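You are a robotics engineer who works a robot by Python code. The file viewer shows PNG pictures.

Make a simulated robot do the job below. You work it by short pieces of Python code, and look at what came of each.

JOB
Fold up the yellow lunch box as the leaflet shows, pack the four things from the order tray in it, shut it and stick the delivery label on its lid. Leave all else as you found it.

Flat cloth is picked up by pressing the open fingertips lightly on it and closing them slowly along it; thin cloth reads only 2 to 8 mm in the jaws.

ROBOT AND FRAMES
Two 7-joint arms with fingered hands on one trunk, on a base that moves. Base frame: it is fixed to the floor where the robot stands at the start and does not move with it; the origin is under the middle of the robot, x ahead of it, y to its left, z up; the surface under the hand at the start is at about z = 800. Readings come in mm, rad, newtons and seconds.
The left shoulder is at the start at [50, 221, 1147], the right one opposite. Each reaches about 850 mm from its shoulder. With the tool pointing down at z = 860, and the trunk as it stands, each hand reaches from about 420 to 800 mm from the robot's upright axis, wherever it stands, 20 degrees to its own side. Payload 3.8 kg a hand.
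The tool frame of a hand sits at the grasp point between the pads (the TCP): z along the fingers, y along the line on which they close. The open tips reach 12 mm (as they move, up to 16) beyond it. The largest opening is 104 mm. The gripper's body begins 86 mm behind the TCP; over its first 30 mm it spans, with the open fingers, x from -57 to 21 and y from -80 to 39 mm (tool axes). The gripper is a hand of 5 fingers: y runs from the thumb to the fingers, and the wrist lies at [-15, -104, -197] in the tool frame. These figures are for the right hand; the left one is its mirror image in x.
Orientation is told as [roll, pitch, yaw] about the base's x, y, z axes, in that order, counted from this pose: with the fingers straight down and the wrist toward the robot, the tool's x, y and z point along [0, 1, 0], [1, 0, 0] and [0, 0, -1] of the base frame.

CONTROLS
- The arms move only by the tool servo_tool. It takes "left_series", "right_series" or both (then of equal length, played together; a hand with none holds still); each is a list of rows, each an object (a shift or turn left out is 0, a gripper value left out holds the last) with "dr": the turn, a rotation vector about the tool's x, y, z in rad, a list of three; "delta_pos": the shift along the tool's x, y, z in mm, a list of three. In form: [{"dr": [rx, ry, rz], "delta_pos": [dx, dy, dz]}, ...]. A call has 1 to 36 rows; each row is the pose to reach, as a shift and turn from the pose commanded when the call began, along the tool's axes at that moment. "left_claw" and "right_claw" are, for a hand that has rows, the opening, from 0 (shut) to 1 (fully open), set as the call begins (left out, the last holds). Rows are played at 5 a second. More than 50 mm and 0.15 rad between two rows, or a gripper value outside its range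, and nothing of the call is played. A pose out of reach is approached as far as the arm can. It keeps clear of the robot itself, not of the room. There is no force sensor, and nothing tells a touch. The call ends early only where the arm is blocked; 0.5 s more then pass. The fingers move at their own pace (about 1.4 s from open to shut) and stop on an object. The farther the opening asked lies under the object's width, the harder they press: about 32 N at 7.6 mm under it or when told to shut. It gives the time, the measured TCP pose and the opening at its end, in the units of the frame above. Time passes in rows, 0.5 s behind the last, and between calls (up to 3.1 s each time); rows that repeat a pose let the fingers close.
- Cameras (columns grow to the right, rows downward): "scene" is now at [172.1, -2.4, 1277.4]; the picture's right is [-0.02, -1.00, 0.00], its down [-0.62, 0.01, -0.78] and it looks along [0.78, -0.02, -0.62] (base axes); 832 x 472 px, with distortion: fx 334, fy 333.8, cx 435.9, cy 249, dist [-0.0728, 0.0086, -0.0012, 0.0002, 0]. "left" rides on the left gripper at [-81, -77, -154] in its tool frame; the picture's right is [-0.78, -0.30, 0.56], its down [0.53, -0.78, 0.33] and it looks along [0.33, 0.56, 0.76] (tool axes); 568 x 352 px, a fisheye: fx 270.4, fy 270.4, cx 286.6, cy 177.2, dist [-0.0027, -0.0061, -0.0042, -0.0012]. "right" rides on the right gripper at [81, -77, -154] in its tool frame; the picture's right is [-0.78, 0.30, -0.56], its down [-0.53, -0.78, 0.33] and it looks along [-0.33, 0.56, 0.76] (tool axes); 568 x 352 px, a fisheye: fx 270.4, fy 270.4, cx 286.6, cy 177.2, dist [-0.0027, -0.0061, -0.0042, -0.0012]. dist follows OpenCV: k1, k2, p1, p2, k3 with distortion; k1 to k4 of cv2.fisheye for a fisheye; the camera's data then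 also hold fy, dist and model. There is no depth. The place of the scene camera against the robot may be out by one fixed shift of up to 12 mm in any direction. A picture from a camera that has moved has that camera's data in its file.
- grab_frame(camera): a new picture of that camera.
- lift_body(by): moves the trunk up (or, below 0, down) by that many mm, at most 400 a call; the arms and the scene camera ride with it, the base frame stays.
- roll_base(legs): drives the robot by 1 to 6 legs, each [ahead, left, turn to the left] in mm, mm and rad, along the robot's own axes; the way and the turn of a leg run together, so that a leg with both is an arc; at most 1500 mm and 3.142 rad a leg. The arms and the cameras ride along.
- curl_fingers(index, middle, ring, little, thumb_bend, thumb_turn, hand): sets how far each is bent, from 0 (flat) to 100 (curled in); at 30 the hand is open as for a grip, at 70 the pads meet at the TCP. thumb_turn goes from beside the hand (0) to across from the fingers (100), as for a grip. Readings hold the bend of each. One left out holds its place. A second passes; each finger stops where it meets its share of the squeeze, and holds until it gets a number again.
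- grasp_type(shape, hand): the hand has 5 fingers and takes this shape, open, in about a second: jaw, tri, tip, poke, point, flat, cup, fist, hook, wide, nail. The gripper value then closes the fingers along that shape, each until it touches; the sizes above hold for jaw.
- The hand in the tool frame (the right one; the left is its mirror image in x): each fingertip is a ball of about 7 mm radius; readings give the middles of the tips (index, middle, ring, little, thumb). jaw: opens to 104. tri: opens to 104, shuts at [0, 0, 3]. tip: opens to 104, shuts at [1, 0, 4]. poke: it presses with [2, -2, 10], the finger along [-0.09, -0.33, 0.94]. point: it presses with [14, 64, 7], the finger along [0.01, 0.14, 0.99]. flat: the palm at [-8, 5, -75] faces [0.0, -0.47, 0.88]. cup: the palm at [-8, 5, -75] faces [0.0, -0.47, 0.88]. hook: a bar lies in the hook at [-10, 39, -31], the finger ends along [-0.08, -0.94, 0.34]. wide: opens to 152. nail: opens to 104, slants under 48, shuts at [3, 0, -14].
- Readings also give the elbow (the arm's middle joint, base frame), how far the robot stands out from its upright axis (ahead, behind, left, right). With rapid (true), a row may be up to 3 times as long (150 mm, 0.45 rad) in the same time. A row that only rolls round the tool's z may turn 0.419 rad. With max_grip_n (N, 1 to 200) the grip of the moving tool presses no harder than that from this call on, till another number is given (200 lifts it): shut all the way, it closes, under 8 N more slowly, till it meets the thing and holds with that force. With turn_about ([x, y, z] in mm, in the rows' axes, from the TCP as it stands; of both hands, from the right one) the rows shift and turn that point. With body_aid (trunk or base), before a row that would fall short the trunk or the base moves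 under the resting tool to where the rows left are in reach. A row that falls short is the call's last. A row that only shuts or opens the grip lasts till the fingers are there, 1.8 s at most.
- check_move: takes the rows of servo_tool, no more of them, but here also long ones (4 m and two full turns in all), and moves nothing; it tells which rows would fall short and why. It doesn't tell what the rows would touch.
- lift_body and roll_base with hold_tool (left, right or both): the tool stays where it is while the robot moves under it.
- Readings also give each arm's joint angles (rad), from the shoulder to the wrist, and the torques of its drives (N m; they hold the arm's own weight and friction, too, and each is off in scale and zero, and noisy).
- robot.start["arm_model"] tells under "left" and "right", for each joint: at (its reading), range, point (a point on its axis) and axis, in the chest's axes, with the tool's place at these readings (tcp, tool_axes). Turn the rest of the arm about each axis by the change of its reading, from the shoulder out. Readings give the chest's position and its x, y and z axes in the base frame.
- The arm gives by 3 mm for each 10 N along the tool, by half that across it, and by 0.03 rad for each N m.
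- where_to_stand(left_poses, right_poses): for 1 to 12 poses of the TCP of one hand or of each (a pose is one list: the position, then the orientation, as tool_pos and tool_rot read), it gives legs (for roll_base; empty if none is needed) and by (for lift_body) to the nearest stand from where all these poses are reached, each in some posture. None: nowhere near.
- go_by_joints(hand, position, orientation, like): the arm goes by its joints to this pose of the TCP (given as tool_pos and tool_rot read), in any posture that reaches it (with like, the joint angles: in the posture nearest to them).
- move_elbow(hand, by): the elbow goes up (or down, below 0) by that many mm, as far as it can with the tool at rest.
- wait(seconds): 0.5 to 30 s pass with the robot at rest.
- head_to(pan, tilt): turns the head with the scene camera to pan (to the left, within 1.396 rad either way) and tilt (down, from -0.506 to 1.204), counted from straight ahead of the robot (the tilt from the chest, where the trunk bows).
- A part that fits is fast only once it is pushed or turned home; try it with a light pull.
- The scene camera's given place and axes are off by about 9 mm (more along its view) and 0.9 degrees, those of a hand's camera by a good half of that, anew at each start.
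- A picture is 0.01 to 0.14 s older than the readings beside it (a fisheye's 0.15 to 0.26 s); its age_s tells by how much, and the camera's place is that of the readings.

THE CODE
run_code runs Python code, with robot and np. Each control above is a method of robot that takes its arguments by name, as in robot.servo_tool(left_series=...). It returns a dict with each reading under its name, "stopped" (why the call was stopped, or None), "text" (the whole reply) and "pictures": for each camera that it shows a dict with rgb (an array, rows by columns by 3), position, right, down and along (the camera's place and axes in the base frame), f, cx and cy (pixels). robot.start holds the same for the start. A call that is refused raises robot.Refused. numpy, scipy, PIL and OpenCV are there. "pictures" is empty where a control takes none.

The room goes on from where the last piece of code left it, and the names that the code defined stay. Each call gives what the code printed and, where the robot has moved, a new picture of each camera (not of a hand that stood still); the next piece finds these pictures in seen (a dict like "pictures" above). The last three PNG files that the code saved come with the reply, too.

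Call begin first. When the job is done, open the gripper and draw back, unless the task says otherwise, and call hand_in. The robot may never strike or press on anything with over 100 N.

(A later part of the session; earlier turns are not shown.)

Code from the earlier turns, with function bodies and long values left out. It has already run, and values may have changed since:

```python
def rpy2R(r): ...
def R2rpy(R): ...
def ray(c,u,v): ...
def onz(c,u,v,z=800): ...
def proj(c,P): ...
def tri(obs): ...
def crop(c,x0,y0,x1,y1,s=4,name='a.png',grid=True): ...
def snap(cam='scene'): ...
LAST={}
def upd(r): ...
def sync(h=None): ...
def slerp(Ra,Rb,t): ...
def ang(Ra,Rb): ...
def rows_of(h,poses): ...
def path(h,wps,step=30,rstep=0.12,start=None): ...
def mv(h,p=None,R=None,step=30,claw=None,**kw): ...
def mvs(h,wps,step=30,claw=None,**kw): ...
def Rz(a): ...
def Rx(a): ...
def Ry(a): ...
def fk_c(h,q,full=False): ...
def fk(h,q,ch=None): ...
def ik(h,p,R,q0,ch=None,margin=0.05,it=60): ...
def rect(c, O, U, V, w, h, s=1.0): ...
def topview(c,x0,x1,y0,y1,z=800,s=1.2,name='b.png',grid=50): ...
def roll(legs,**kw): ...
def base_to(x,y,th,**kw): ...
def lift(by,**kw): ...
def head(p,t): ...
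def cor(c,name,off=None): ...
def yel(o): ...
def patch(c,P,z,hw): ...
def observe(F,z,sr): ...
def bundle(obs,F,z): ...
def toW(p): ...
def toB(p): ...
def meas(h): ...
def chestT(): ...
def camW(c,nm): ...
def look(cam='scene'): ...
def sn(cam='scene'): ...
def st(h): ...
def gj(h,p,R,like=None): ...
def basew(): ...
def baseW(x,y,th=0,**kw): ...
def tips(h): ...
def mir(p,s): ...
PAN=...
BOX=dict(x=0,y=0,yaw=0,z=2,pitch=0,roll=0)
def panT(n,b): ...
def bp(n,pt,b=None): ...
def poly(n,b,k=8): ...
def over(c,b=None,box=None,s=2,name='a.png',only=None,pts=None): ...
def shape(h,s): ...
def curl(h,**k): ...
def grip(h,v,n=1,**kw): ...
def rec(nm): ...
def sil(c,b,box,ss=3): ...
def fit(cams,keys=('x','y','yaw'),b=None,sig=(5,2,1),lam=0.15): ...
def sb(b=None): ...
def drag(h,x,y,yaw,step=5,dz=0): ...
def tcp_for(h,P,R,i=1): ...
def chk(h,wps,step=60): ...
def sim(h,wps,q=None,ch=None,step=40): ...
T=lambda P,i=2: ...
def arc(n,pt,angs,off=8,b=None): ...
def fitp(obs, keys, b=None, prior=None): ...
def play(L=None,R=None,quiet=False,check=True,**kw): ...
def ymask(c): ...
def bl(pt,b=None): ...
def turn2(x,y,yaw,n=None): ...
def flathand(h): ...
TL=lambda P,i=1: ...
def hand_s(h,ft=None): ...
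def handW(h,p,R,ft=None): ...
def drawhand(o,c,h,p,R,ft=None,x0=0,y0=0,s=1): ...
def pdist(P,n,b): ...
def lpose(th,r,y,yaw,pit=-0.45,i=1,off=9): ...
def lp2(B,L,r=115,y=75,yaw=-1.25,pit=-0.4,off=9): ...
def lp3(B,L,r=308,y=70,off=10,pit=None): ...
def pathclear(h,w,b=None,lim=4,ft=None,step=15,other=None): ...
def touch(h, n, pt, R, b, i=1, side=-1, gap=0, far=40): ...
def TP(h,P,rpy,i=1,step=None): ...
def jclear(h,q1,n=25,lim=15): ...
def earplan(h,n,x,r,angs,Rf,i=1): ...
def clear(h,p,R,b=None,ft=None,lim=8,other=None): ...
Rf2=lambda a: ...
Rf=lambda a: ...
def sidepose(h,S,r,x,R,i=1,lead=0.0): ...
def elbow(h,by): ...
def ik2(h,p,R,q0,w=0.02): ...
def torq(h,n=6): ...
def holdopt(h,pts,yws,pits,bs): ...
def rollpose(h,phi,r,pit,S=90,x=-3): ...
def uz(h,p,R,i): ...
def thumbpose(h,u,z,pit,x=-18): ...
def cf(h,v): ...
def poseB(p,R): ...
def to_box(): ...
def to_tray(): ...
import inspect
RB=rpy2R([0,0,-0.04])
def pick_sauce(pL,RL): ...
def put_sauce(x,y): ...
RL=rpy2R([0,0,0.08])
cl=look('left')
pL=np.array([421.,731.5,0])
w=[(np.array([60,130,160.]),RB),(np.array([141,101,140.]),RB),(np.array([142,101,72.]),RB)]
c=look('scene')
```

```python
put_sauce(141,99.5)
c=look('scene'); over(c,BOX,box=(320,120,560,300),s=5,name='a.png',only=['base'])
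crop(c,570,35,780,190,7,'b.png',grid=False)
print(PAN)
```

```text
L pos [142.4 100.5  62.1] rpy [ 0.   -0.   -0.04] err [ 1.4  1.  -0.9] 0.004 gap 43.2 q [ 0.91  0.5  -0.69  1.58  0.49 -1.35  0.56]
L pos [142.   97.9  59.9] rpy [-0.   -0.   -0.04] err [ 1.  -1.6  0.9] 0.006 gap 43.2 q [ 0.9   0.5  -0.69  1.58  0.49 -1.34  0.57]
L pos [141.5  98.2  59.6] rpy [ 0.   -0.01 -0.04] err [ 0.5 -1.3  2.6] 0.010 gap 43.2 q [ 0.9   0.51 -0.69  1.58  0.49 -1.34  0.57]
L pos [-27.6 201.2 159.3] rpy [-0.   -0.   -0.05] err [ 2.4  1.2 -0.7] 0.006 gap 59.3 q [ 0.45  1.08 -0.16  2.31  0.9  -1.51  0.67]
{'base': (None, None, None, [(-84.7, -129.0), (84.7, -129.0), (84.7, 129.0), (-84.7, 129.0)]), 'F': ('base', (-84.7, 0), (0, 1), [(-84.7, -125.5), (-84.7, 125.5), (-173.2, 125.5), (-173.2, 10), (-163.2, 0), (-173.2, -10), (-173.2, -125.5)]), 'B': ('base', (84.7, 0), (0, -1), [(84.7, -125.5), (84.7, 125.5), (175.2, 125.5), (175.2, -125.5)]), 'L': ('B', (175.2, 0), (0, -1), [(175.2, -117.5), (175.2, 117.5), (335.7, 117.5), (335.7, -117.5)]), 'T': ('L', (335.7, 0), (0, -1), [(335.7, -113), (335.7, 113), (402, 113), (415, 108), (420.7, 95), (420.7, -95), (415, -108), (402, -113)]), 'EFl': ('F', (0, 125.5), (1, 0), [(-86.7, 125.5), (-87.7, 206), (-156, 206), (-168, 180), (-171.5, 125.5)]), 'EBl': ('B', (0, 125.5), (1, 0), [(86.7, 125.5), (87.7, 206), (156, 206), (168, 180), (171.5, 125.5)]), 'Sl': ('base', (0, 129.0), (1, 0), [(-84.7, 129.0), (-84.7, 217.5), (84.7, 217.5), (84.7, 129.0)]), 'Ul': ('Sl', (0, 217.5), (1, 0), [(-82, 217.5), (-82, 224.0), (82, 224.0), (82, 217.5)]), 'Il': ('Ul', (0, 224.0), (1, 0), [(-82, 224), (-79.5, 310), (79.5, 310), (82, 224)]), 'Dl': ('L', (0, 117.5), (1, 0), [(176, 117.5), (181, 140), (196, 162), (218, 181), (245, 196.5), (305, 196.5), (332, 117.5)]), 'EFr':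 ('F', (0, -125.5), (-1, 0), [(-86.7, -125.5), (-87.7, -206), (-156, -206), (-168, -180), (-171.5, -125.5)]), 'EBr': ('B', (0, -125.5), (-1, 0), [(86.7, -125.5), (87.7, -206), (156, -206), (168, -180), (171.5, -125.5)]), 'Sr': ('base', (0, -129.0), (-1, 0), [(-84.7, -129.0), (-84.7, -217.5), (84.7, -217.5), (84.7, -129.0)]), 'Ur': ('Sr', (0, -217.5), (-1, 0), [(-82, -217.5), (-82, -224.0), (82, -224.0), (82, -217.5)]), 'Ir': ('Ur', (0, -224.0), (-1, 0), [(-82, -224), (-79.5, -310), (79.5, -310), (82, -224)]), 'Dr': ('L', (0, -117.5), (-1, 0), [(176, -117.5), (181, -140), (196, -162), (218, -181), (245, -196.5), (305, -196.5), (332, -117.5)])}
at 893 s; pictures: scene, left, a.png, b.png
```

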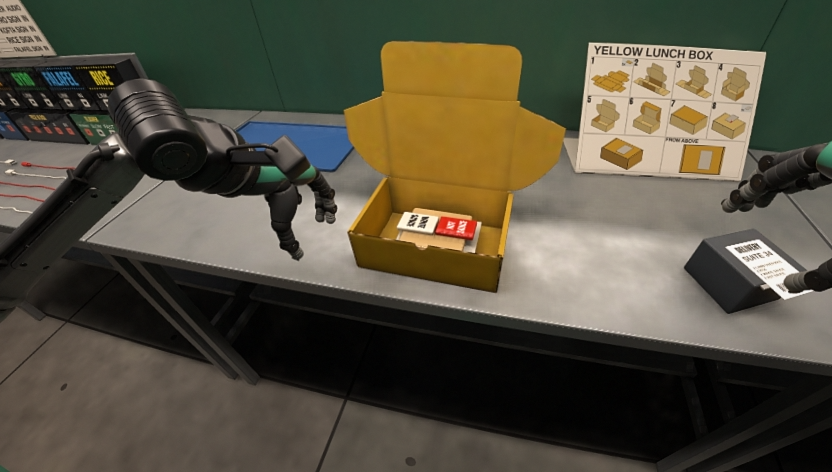

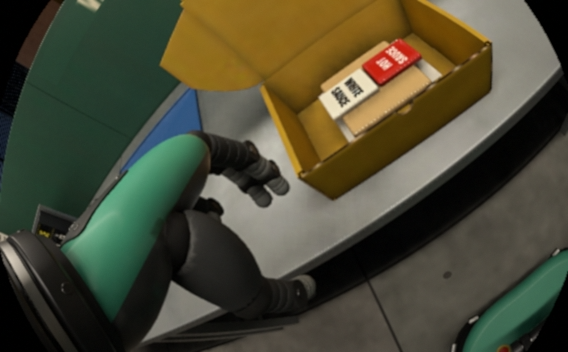

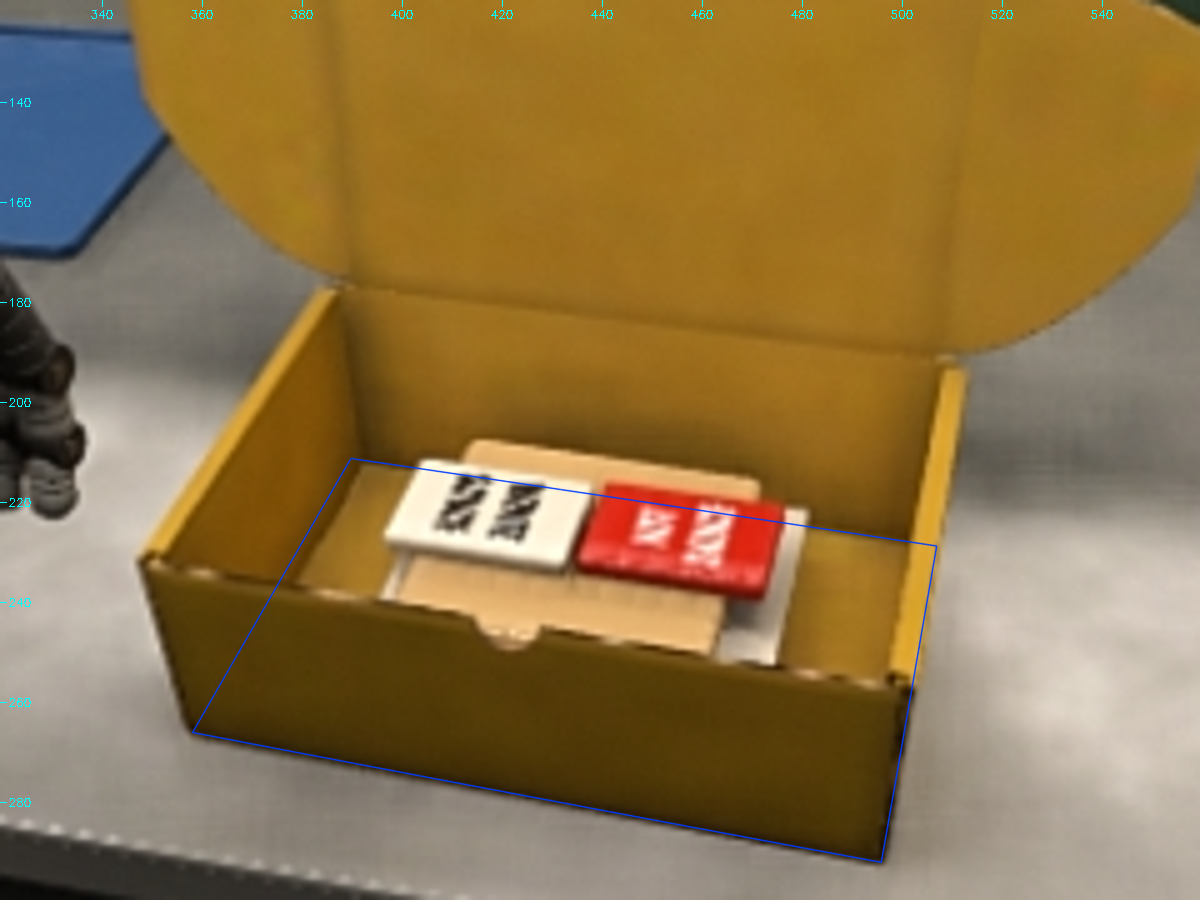

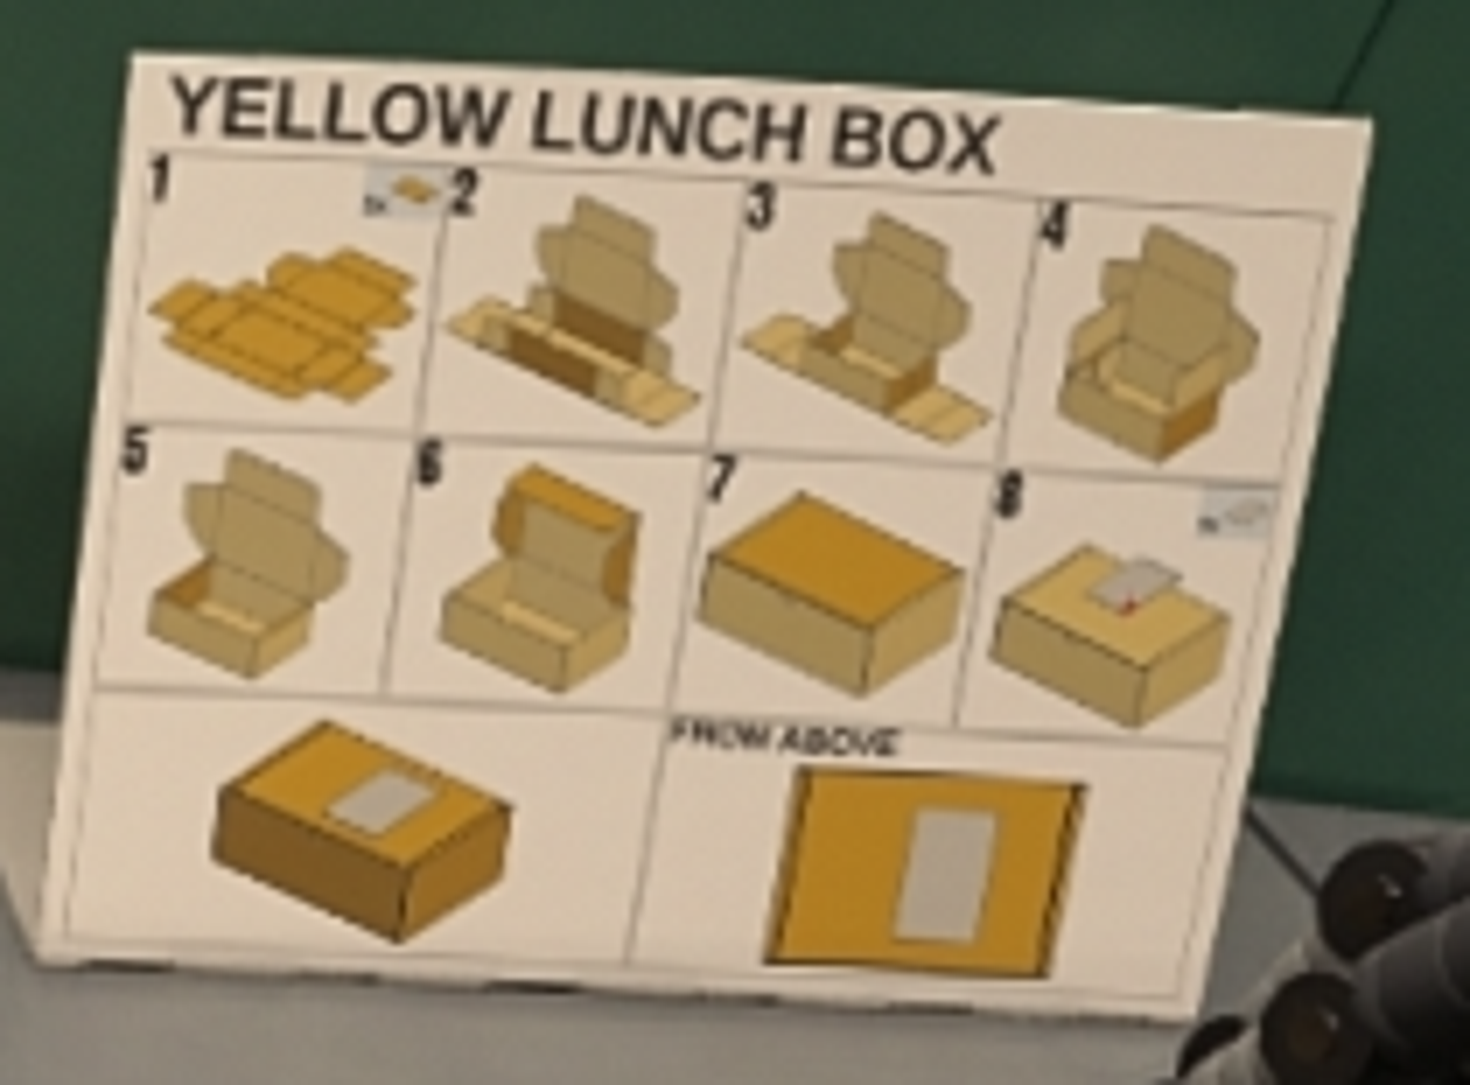

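```python
print(st('right'));print(st('left'))
print([ (j['range']) for j in robot.start['arm_model']['right']['joints']] if 'joints' in robot.start['arm_model']['right'] else robot.start['arm_model']['right'])
```

```text
R pos [ -67.9 -286.8  259. ] rpy [ 0.  -0.2  0.3] err [-2.3  0.  -0.1] 0.001 gap 72.1 q [ 0.34  1.25  0.22  2.5   1.23 -1.38  0.58]
L pos [-27.6 201.2 159.3] rpy [-0.   -0.   -0.05] err [ 2.4  1.2 -0.7] 0.006 gap 59.3 q [ 0.45  1.08 -0.16  2.31  0.9  -1.51  0.67]
{'at': [1.24582, 1.04755, -0.69935, 2.08898, -2.06036, 1.653, -2.35096], 'range': [[-1.15192, 2.96706], [-0.40143, 2.56563], [-2.56563, 2.56563], [0.03491, 2.51327], [-2.86234, 2.86234], [-2.00713, 2.00713], [-3.00197, 3.00197]], 'point': [[39.7, -152.0, 0.2], [39.7, -221.0, 0.2], [81.2, -296.9, -13.7], [200.8, -464.5, -30.1], [270.1, -407.7, 32.0], [367.5, -249.7, 155.7], [406.4, -249.7, 116.9]], 'axis': [[0.0, -1.0, 0.0], [-0.319, 0.0, -0.9478], [0.4736, -0.8662, -0.1594], [-0.423, -0.3824, 0.8215], [0.4365, 0.7085, 0.5545], [-0.5018, 0.7033, -0.5035], [0.7083, 0.0001, -0.7059]], 'slides': [False, False, False, False, False, False, False], 'tcp': [498.7, -234.7, -24.9], 'tool_axes': [[-0.0001, 1.0, 0.0], [0.99, 0.0001, 0.1409], [0.1409, 0.0, -0.99]]}
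at 893 s; pictures: none, as the robot has not moved
```

```python
baseW(-455,66,0);head(0,0.5)
shape('right','tri')
c=look('scene');cl=look('left');cr=look('right')
PAN['L']=('B',(175.2,0),(0,-1),[(175.2,-117.5),(175.2,117.5),(341.3,117.5),(341.3,-117.5)])
PAN['T']=('L',(341.3,0),(0,-1),[(341.3,-113),(341.3,113),(400,113),(414,107),(420,93),(420,-93),(414,-107),(400,-113)])
b=fit([c,cl,cr],('x','y','yaw','B','L','T'));print(b)
over(c,b,s=4,name='a.png');over(cl,b,s=3,name='b.png');over(cr,b,s=3,name='c.png')
```

```text
[] None [-33.1, 227.4, 0.139]
base [-452.107   62.979   -0.005]
{'x': 135.39862937346217, 'y': 65.0121490775471, 'yaw': -0.03734567351162399, 'z': 2, 'pitch': 0, 'roll': 0, 'F': 90, 'Sl': 90, 'B': 87.021000397136, 'L': -1.6040014314745203, 'Dl': 0, 'EBl': 90, 'EFl': 90, 'EFr': 90, 'EBr': 90, 'Sr': 90, 'Ur': 90, 'Ir': 90, 'Dr': 0, 'Ul': 90, 'Il': 90, 'T': 4.7025747068892185}
at 897 s; pictures: scene, right, left, a.png, b.png, c.png
```

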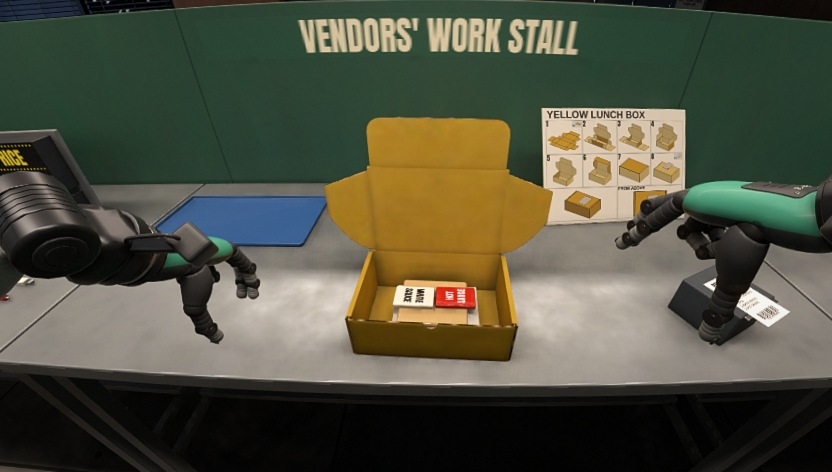

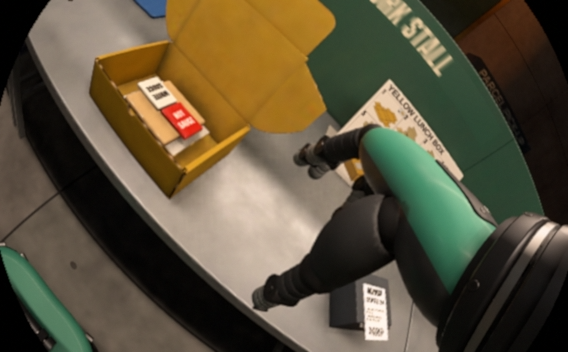

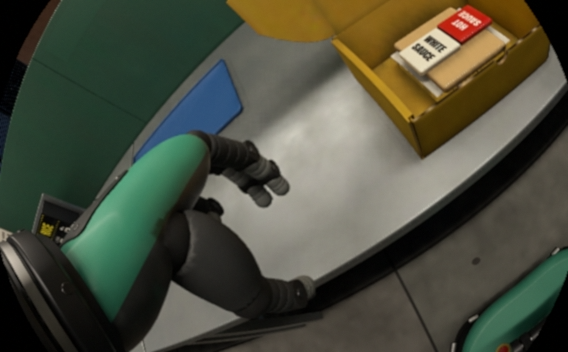

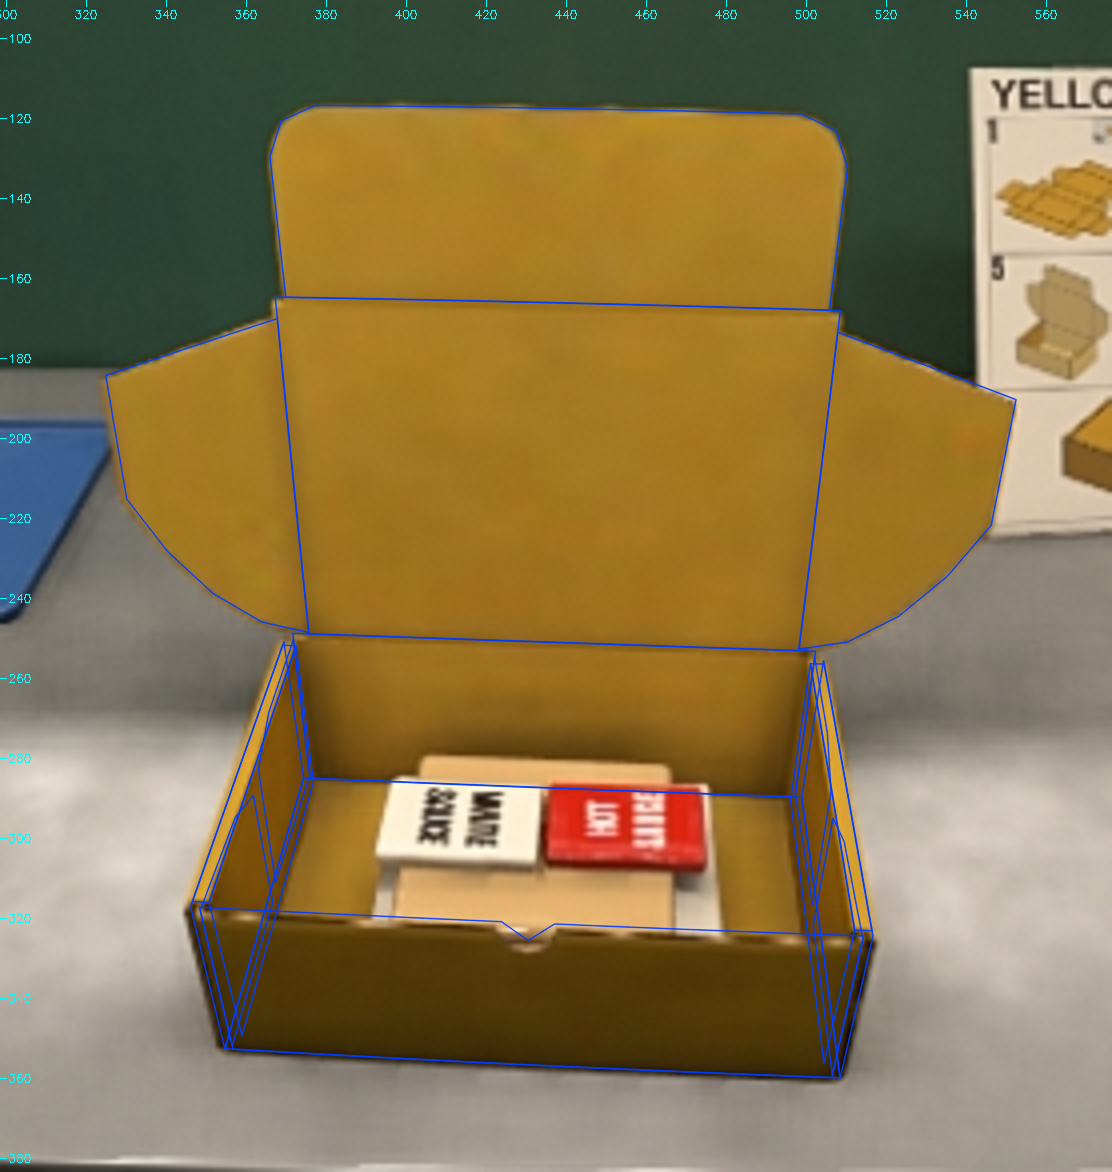

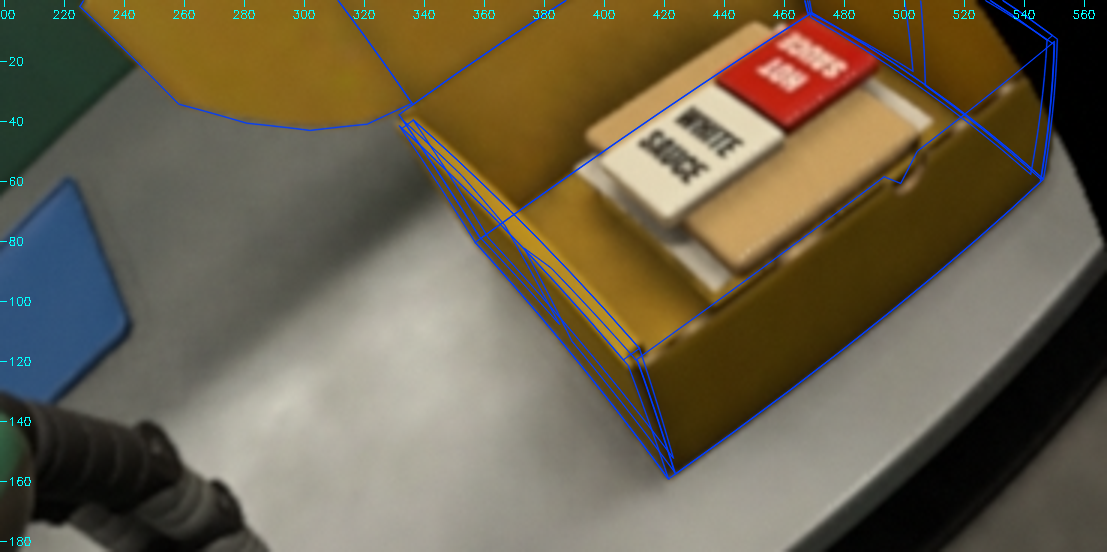

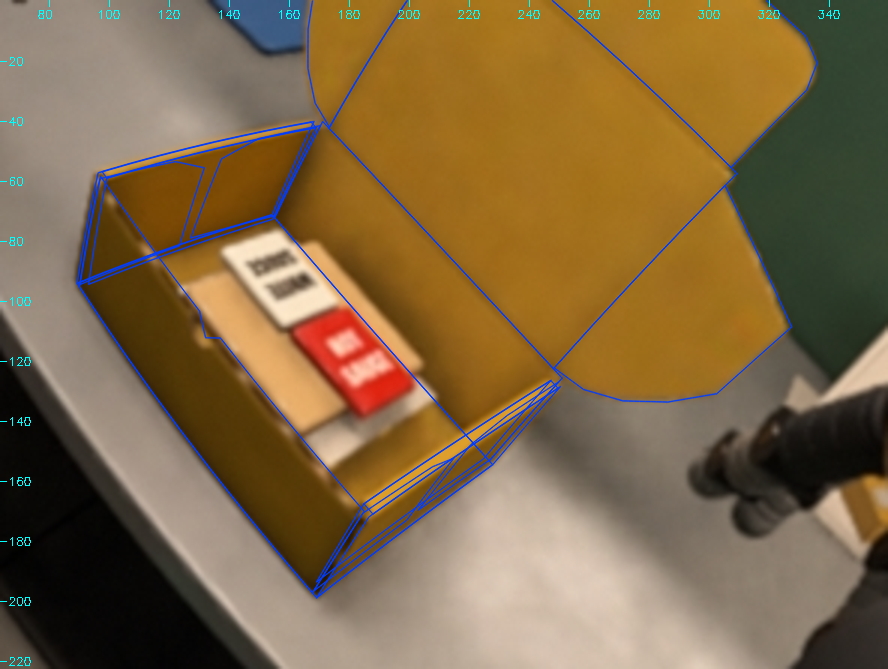

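```python
BOX=dict(b);BOX['T']=3;BOX['F']=88.5
def tpose(phi,b=None,u=404,y=0,beta=None):
    b=dict(b or BOX)
    beta=12*min(1,phi/45) if beta is None else beta
    b['T']=phi;b['L']=BOX['L']+beta
    ph=b['B']-90+b['L']+10+phi*0.64
    R=Rz(b['yaw'])@rpy2R([0,-np.radians(ph),0])
    P=bp('T',(u,y),b)
    return P-R@np.array([0,0,3.5]),R,b
p0,R0,_=tpose(3,beta=0)
print(p0,R2rpy(R0))
pre=[(np.array([20,-110,380.]),rpy2R([0,-0.2,0.1])),(p0+[-20,0,60],R0),(p0,R0)]
arc=[tpose(a)[:2] for a in range(8,106,7)]
print(sim('right',pre),pathclear('right',pre,lim=15))
for a in (20,40,60,80,104):
    p,R,bb=tpose(a);print(a,p.round(),R2rpy(R).round(2),sim('right',pre+[tpose(x)[:2] for x in range(8,a+1,4)]),clear('right',p,R,bb,lim=15))
print(chk('right',pre+arc))
```

```text
[239.286  61.131 324.094] [0. 0. 0.]
(np.float64(0.0), np.float64(0.06), array([ 1.94,  0.12, -1.43,  0.94,  1.07, -1.33,  0.87]), array([-123., -164.,  418.])) {}
20 [199.  63. 320.] [ 0.   -0.41 -0.04] (np.float64(0.0), np.float64(0.06), array([ 1.82,  0.37, -1.45,  1.59,  0.54, -1.38,  1.34]), array([-127., -236.,  382.])) {}
40 [159.  64. 303.] [ 0.   -0.73 -0.04] (np.float64(0.0), np.float64(0.06), array([ 1.54,  0.44, -1.39,  1.89, -0.03, -1.5 ,  1.44]), array([-134., -255.,  307.])) {}
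60 [142.  65. 283.] [-0.   -0.97 -0.04] (np.float64(0.0), np.float64(0.06), array([ 1.03,  0.36, -1.12,  1.94, -0.67, -1.35,  1.28]), array([-180., -235.,  180.])) {}
80 [137.  65. 261.] [ 0.   -1.2  -0.04] (np.float64(0.0), np.float64(0.06), array([ 0.74,  0.29, -1.  ,  1.86, -1.17, -1.11,  1.42]), array([-232., -216.,  121.])) {}
104 [141.  65. 234.] [-0.   -1.47 -0.04] (np.float64(0.0), np.float64(0.06), array([ 0.74,  0.28, -1.09,  1.61, -1.61, -1.16,  1.84]), array([-235., -213.,  118.])) {}
every row is in reach [24 rows]
at 897 s; pictures: scene
```

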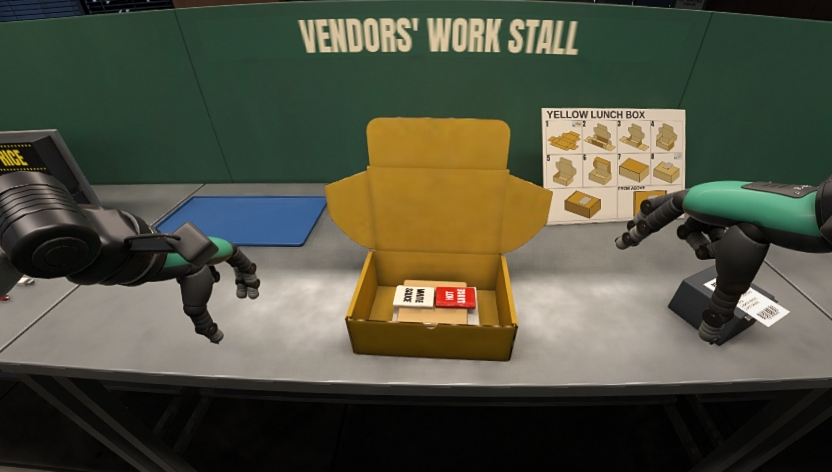

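```python
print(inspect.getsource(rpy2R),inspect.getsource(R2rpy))
R0=np.array([[0,1,0],[1,0,0],[0,0,-1.]])
print(R2rpy(meas('right')[1]),R2rpy(meas('left')[1]))
# names that helpers use as globals
import types
used=set()
def names(co):
    s=set(co.co_names)
    for k in co.co_consts:
        if isinstance(k,types.CodeType): s|=names(k)
    return s
for k,v in list(globals().items()):
    if isinstance(v,types.FunctionType) and v.__globals__ is globals():
        used|={n for n in names(v.__code__) if n in globals() and not callable(globals()[n])}
print(sorted(used))
pT,RT,_=tpose(3,beta=0)
print(pT,R2rpy(RT))
pre=[(np.array([20,-110,380.]),rpy2R([0,-0.2,0.1])),(pT+[-20,0,60],RT),(pT,RT)]
arc=[tpose(a)[:2] for a in range(8,106,7)]
print(sim('right',pre),pathclear('right',pre,lim=15))
for a in (20,40,60,80,104):
    p,R,bb=tpose(a);print(a,p.round(),R2rpy(R).round(2),sim('right',pre+[tpose(x)[:2] for x in range(8,a+1,4)]),clear('right',p,R,bb,lim=15))
print(chk('right',pre+arc))
```

```text
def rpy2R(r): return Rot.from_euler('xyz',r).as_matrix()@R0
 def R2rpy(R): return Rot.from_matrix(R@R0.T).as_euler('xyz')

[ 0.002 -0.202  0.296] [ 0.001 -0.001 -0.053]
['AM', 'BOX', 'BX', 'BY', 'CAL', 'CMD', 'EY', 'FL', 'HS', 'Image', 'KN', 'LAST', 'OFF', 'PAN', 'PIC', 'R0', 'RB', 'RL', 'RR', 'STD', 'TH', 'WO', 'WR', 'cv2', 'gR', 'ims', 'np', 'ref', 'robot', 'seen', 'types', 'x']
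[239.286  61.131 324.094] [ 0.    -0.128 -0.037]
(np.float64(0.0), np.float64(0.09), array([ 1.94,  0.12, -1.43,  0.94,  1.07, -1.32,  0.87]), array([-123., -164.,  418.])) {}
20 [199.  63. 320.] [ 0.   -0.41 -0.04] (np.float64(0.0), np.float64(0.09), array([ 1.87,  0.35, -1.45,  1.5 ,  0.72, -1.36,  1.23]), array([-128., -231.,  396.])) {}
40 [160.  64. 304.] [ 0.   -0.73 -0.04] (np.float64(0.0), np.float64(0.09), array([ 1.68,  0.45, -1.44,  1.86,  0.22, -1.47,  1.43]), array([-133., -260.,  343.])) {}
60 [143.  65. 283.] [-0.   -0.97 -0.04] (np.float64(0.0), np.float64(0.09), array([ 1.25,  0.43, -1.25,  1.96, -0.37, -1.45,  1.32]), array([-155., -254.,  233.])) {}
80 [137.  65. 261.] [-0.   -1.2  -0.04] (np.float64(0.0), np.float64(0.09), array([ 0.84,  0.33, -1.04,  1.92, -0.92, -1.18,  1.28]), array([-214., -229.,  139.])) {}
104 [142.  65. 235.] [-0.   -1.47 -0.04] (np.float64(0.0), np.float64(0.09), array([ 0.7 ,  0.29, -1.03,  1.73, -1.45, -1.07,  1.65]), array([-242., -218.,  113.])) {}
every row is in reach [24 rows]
at 897 s; pictures: scene
```

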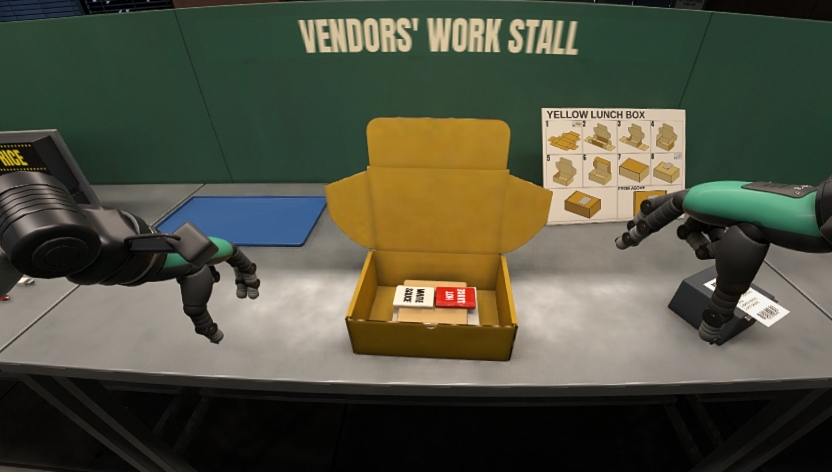

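```python
def dpose(h,th,thh,beta=0,u=285,r=64,dl=25,b=None,back=0):
    s=1 if h=='left' else -1;n='Dl' if s>0 else 'Dr'
    b=dict(b or BOX);b['Dl']=b['Dr']=th;b['L']=BOX['L']+beta
    P=bp(n,(u,s*(117.5+r)),b)
    a=np.radians(thh);d=np.radians(dl)
    zt=np.array([np.sin(a)*np.cos(d),-s*np.cos(a)*np.cos(d),-np.sin(d)]);yt=np.array([np.cos(a),s*np.sin(a),0])
    R=Rz(b['yaw'])@np.stack([np.cross(yt,zt),yt,zt],1)
    return P-R@np.array([0,0,3.5+back]),R,b
for h in ('left','right'):
  for dl in (10,25,40):
    p,R,bb=dpose(h,0,12,dl=dl,back=50)
    for seed in (LAST[h+'_joint angles'],[0.2,0.8,0.1,1.5,1.9,-1.3,-1.3],[0.9,0.6,-0.6,1.2,0.5,-1.2,0.]):
        q,e,a_,el=ik2(h,p,R,seed);print(h,dl,p.round(),R2rpy(R).round(2),q.round(2),e,a_,el)
p,R,bb=dpose('left',0,12,back=50)
w=[(p,R),dpose('left',0,12)[:2]]+[dpose('left',t,12+t*0.55)[:2] for t in range(8,90,8)]
print(sim('left',w[:1]),sim('left',w),chk('left',w))
```

```text
left 10 [231. 295. 211.] [-1.4   0.    0.17] [ 0.8   0.37  0.1   1.19  1.44 -1.07  0.36] 0.4 0.001 [-216.  391.  152.]
left 10 [231. 295. 211.] [-1.4   0.    0.17] [ 0.81  0.54 -0.14  1.19  1.7  -0.91  0.36] 0.2 0.001 [-226.  431.  168.]
left 10 [231. 295. 211.] [-1.4   0.    0.17] [ 0.81  0.3   0.18  1.19  1.36 -1.12  0.35] 0.1 0.0 [-210.  377.  150.]
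left 25 [232. 290. 224.] [-1.13  0.    0.17] [ 0.88  0.47 -0.05  1.27  1.27 -1.11  0.5 ] 0.3 0.001 [-207.  414.  175.]
left 25 [232. 290. 224.] [-1.13  0.    0.17] [ 0.89  0.51 -0.1   1.27  1.32 -1.08  0.5 ] 0.2 0.001 [-210.  423.  179.]
left 25 [232. 290. 224.] [-1.13  0.    0.17] [ 0.88  0.39  0.04  1.27  1.18 -1.18  0.47] 0.1 0.0 [-202.  396.  170.]
left 40 [233. 283. 236.] [-0.87  0.    0.17] [ 1.    0.51 -0.19  1.32  1.08 -1.21  0.59] 0.3 0.001 [-191.  422.  202.]
left 40 [233. 283. 236.] [-0.87  0.    0.17] [ 0.99  0.45 -0.12  1.31  1.02 -1.26  0.56] 0.2 0.001 [-187.  409.  197.]
left 40 [233. 283. 236.] [-0.87  0.    0.17] [ 0.99  0.43 -0.1   1.31  1.   -1.27  0.55] 0.1 0.0 [-186.  404.  195.]
right 10 [ 214. -171.  211.] [ 1.4   0.   -0.25] [ 0.68  0.44  0.04  1.37  1.46 -0.94  0.48] 0.3 0.001 [-247. -283.  137.]
right 10 [ 214. -171.  211.] [ 1.4   0.   -0.25] [ 0.69  0.55 -0.08  1.36  1.59 -0.84  0.48] 0.3 0.002 [-253. -308.  149.]
right 10 [ 214. -171.  211.] [ 1.4   0.   -0.25] [ 0.7   0.3   0.2   1.37  1.3  -1.07  0.45] 0.1 0.0 [-236. -249.  128.]
right 25 [ 215. -167.  224.] [ 1.13  0.   -0.25] [ 0.78  0.54 -0.08  1.44  1.25 -1.03  0.64] 0.3 0.0 [-234. -305.  163.]
right 25 [ 215. -167.  224.] [ 1.13  0.   -0.25] [ 0.78  0.46 -0.01  1.43  1.18 -1.09  0.61] 0.3 0.002 [-229. -289.  156.]
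right 25 [ 215. -167.  224.] [ 1.13  0.   -0.25] [ 0.78  0.39  0.07  1.44  1.11 -1.15  0.59] 0.1 0.0 [-223. -271.  150.]
right 40 [ 217. -160.  236.] [ 0.87  0.   -0.25] [ 0.92  0.56 -0.2   1.46  1.04 -1.19  0.73] 0.3 0.001 [-211. -309.  191.]
right 40 [ 217. -160.  236.] [ 0.87  0.   -0.25] [ 0.91  0.42 -0.05  1.46  0.91 -1.29  0.65] 0.3 0.001 [-202. -277.  176.]
right 40 [ 217. -160.  236.] [ 0.87  0.   -0.25] [ 0.91  0.44 -0.07  1.46  0.93 -1.28  0.66] 0.1 0.0 [-203. -281.  177.]
(np.float64(0.0), np.float64(0.33), array([ 0.92,  0.65, -0.3 ,  1.27,  1.49, -0.95,  0.53]), array([-218.,  453.,  198.])) (np.float64(0.0), np.float64(0.33), array([ 0.5 ,  0.15, -0.36,  2.01, -0.32, -1.22,  1.82]), array([-277.,  319.,   87.])) every row is in reach [17 rows]
at 897 s; pictures: scene
```

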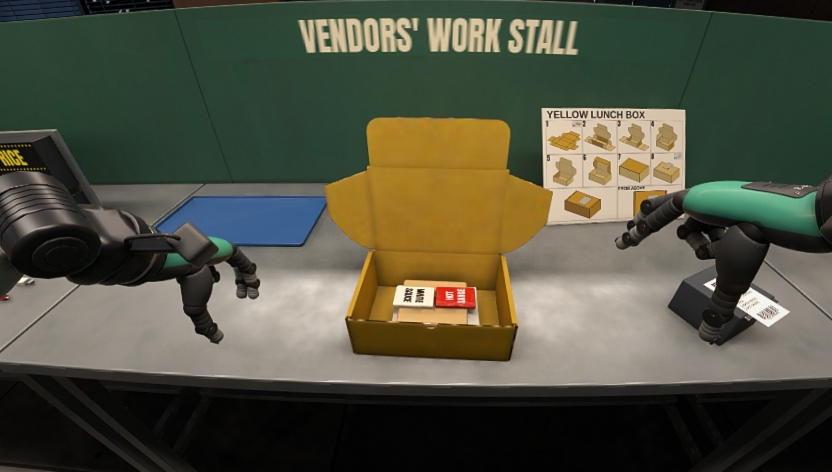

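```python
pv,Rv,_=dpose('left',0,0,dl=5,back=110);pv=pv+[-70,0,40]
print(pv,pathclear('left',[(pv,Rv)],lim=20))
grip('right',0.6,1,max_grip_n=30)
play(L=path('left',[(pv,Rv)],30),R=path('right',pre[:2],30))
c=look('scene');cl=look('left');cr=look('right')
over(cl,BOX,s=3,name='b.png');over(cr,BOX,box=(100,0,568,352),s=2,name='c.png')
```

```text
[174.505 355.709 251.719] {}
L pos [175.  355.9 251.4] rpy [-1.49  0.   -0.04] err [ 0.4  0.2 -0.3] 0.009 gap 59.3 q [ 0.86  0.55  0.11  1.06  1.77 -1.35  0.28]
R pos [218.6  63.  387.9] rpy [-0.   -0.13 -0.04] err [-0.6  1.8  3.8] 0.004 gap 64.7 q [ 1.87  0.03 -1.    0.9   0.75 -1.56  0.72]
at 903 s; pictures: scene, right, left, b.png, c.png
```

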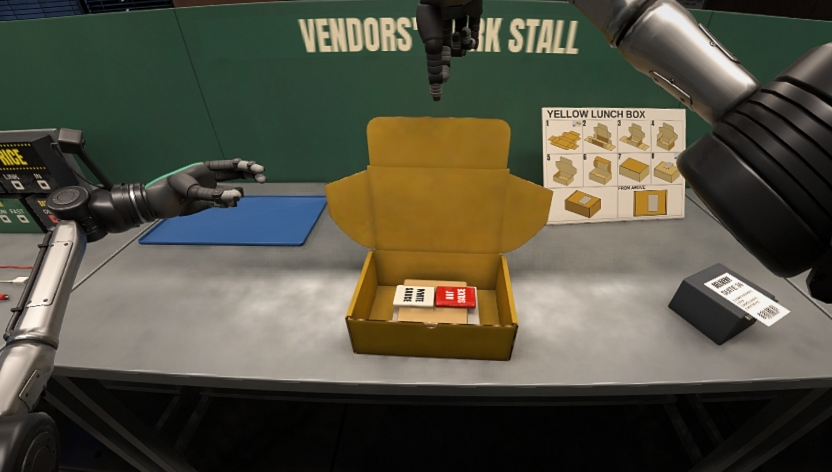

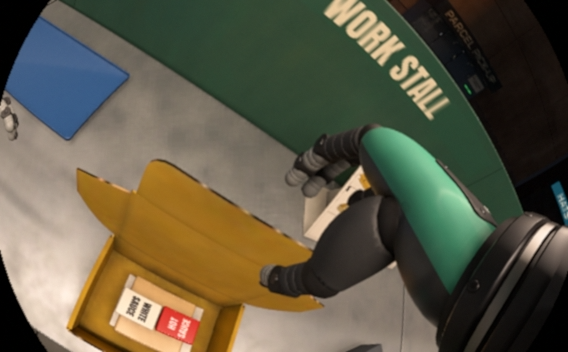

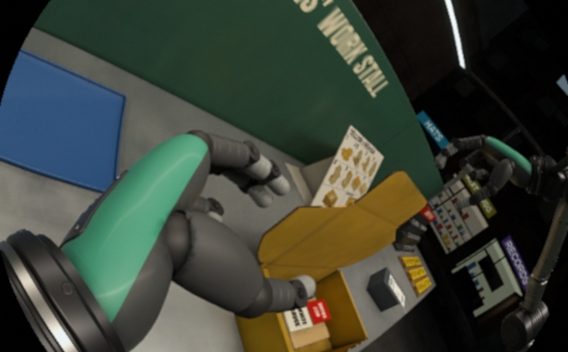

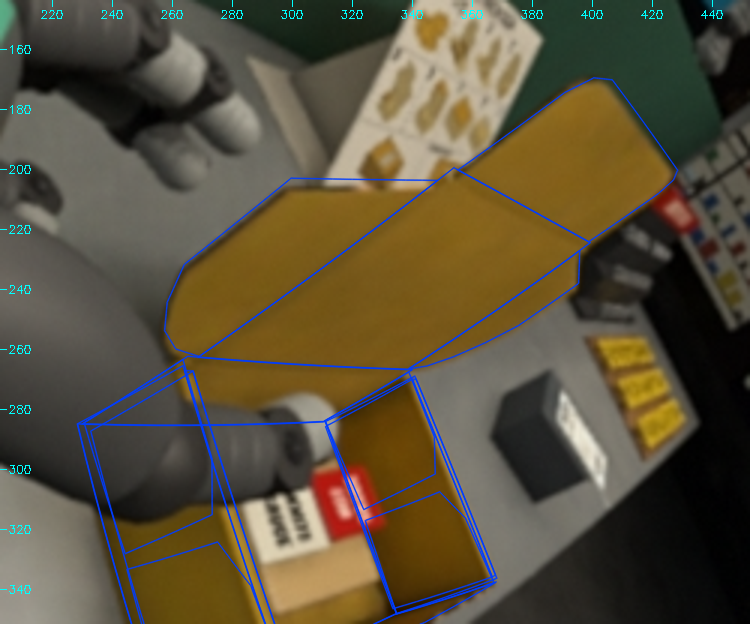

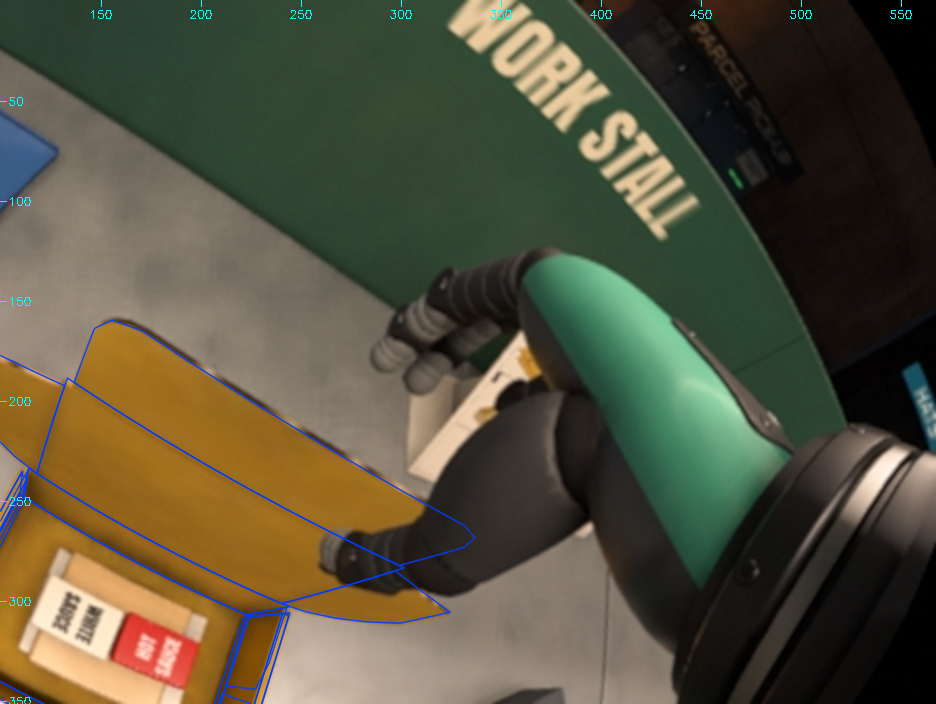

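```python
mv('right',pT,RT,step=20)
grip('right',0.0,3,max_grip_n=28)
print(st('right'));print(tips('right'))
cl=look('left');over(cl,BOX,box=(220,100,480,352),s=3,name='a.png')
mvs('right',[tpose(a)[:2] for a in range(8,53,4)],step=10)
bb=tpose(52)[2]
cl=look('left');over(cl,bb,box=(220,100,480,352),s=3,name='b.png')
```

```text
R pos [238.2  63.4 326.6] rpy [-0.   -0.13 -0.03] err [-1.1  2.3  2.5] 0.004 gap 64.7 q [ 1.75  0.05 -1.05  0.94  0.72 -1.46  0.76]
R pos [238.4  61.6 326.4] rpy [-0.   -0.13 -0.04] err [-0.9  0.5  2.3] 0.001 gap 0.2 q [ 1.75  0.06 -1.05  0.94  0.71 -1.46  0.76]
[[243.083  70.535 322.016]
 [243.351  52.015 324.779]
 [223.868  36.794 389.411]
 [221.99   25.261 395.185]
 [232.059  61.641 323.574]]
R pos [141.3  64.1 300.4] rpy [ 0.   -0.9  -0.04] err [-5.4 -0.5  9.2] 0.012 gap 0.2 q [ 1.49  0.46 -1.38  1.96 -0.11 -1.51  1.41]
at 911 s; pictures: scene, right, a.png, b.png
```

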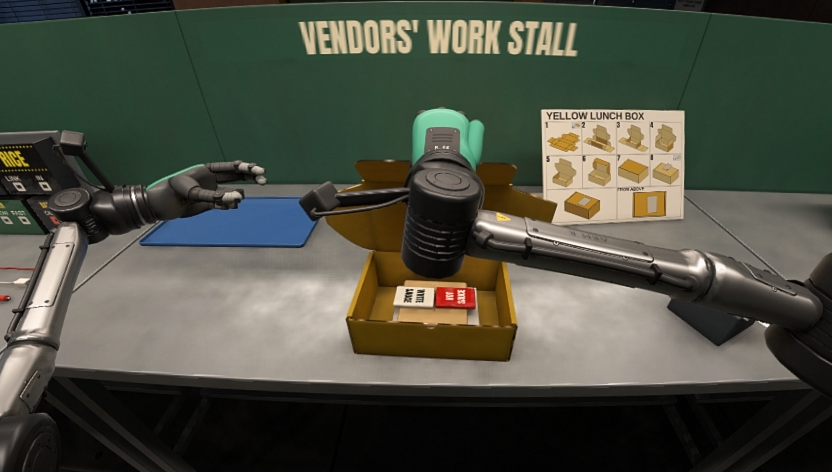

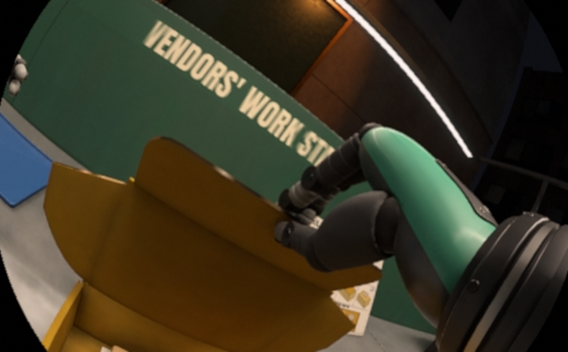

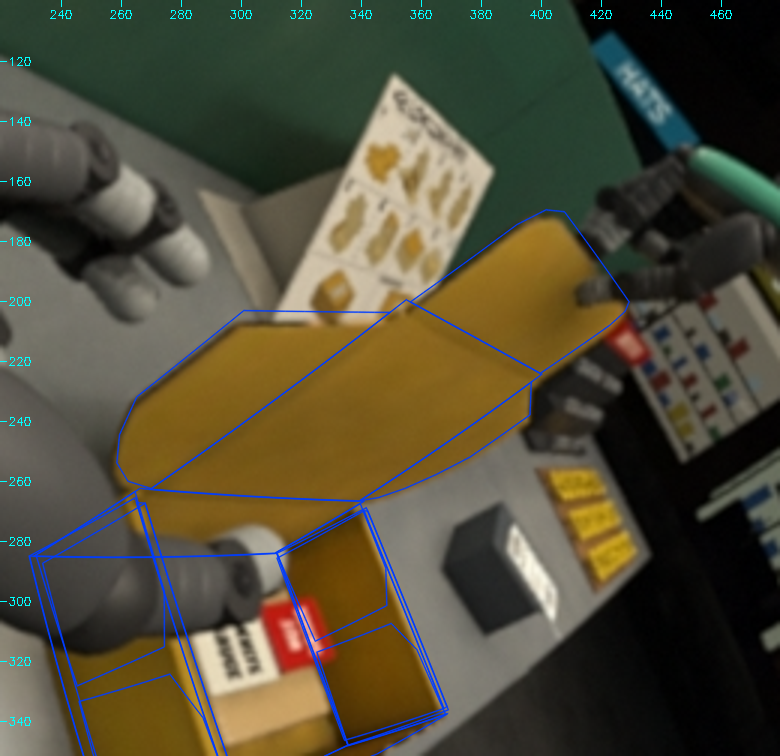

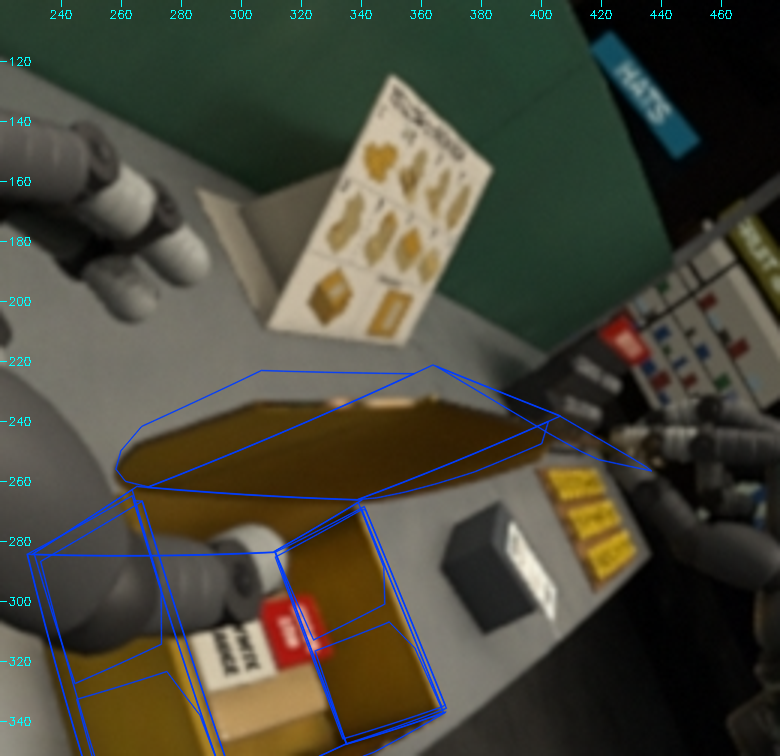

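```python
c=look('scene');cr=look('right')
b2=dict(bb);b2['L']=16;b2['T']=30
b2=fit([cr,c],('L','T'),b2);print(b2['L'],b2['T'])
over(cr,b2,box=(0,60,450,352),s=3,name='a.png',pts=tips('right')[[0,1,4]]);over(cl,b2,box=(220,150,520,352),s=4,name='b.png',pts=tips('right')[[0,1,4]]);over(c,b2,s=4,name='c.png')
Rt,tt=panT('T',b2);print((tips('right')-tt)@Rt)
print(LAST['right_joint torques'] if 'right_joint torques' in LAST else LAST.keys())
```

```text
16.3580177097545 32.758805574018794
[[401.894   8.694  -8.165]
 [404.084 -10.113  -7.556]
 [471.337 -27.142   7.509]
 [475.685 -37.257   9.014]
 [403.471  -0.909   3.932]]
[7.24, -0.9, 1.69, 0.34, 1.2, 0.15, -0.15]
at 911 s; pictures: a.png, b.png, c.png
```

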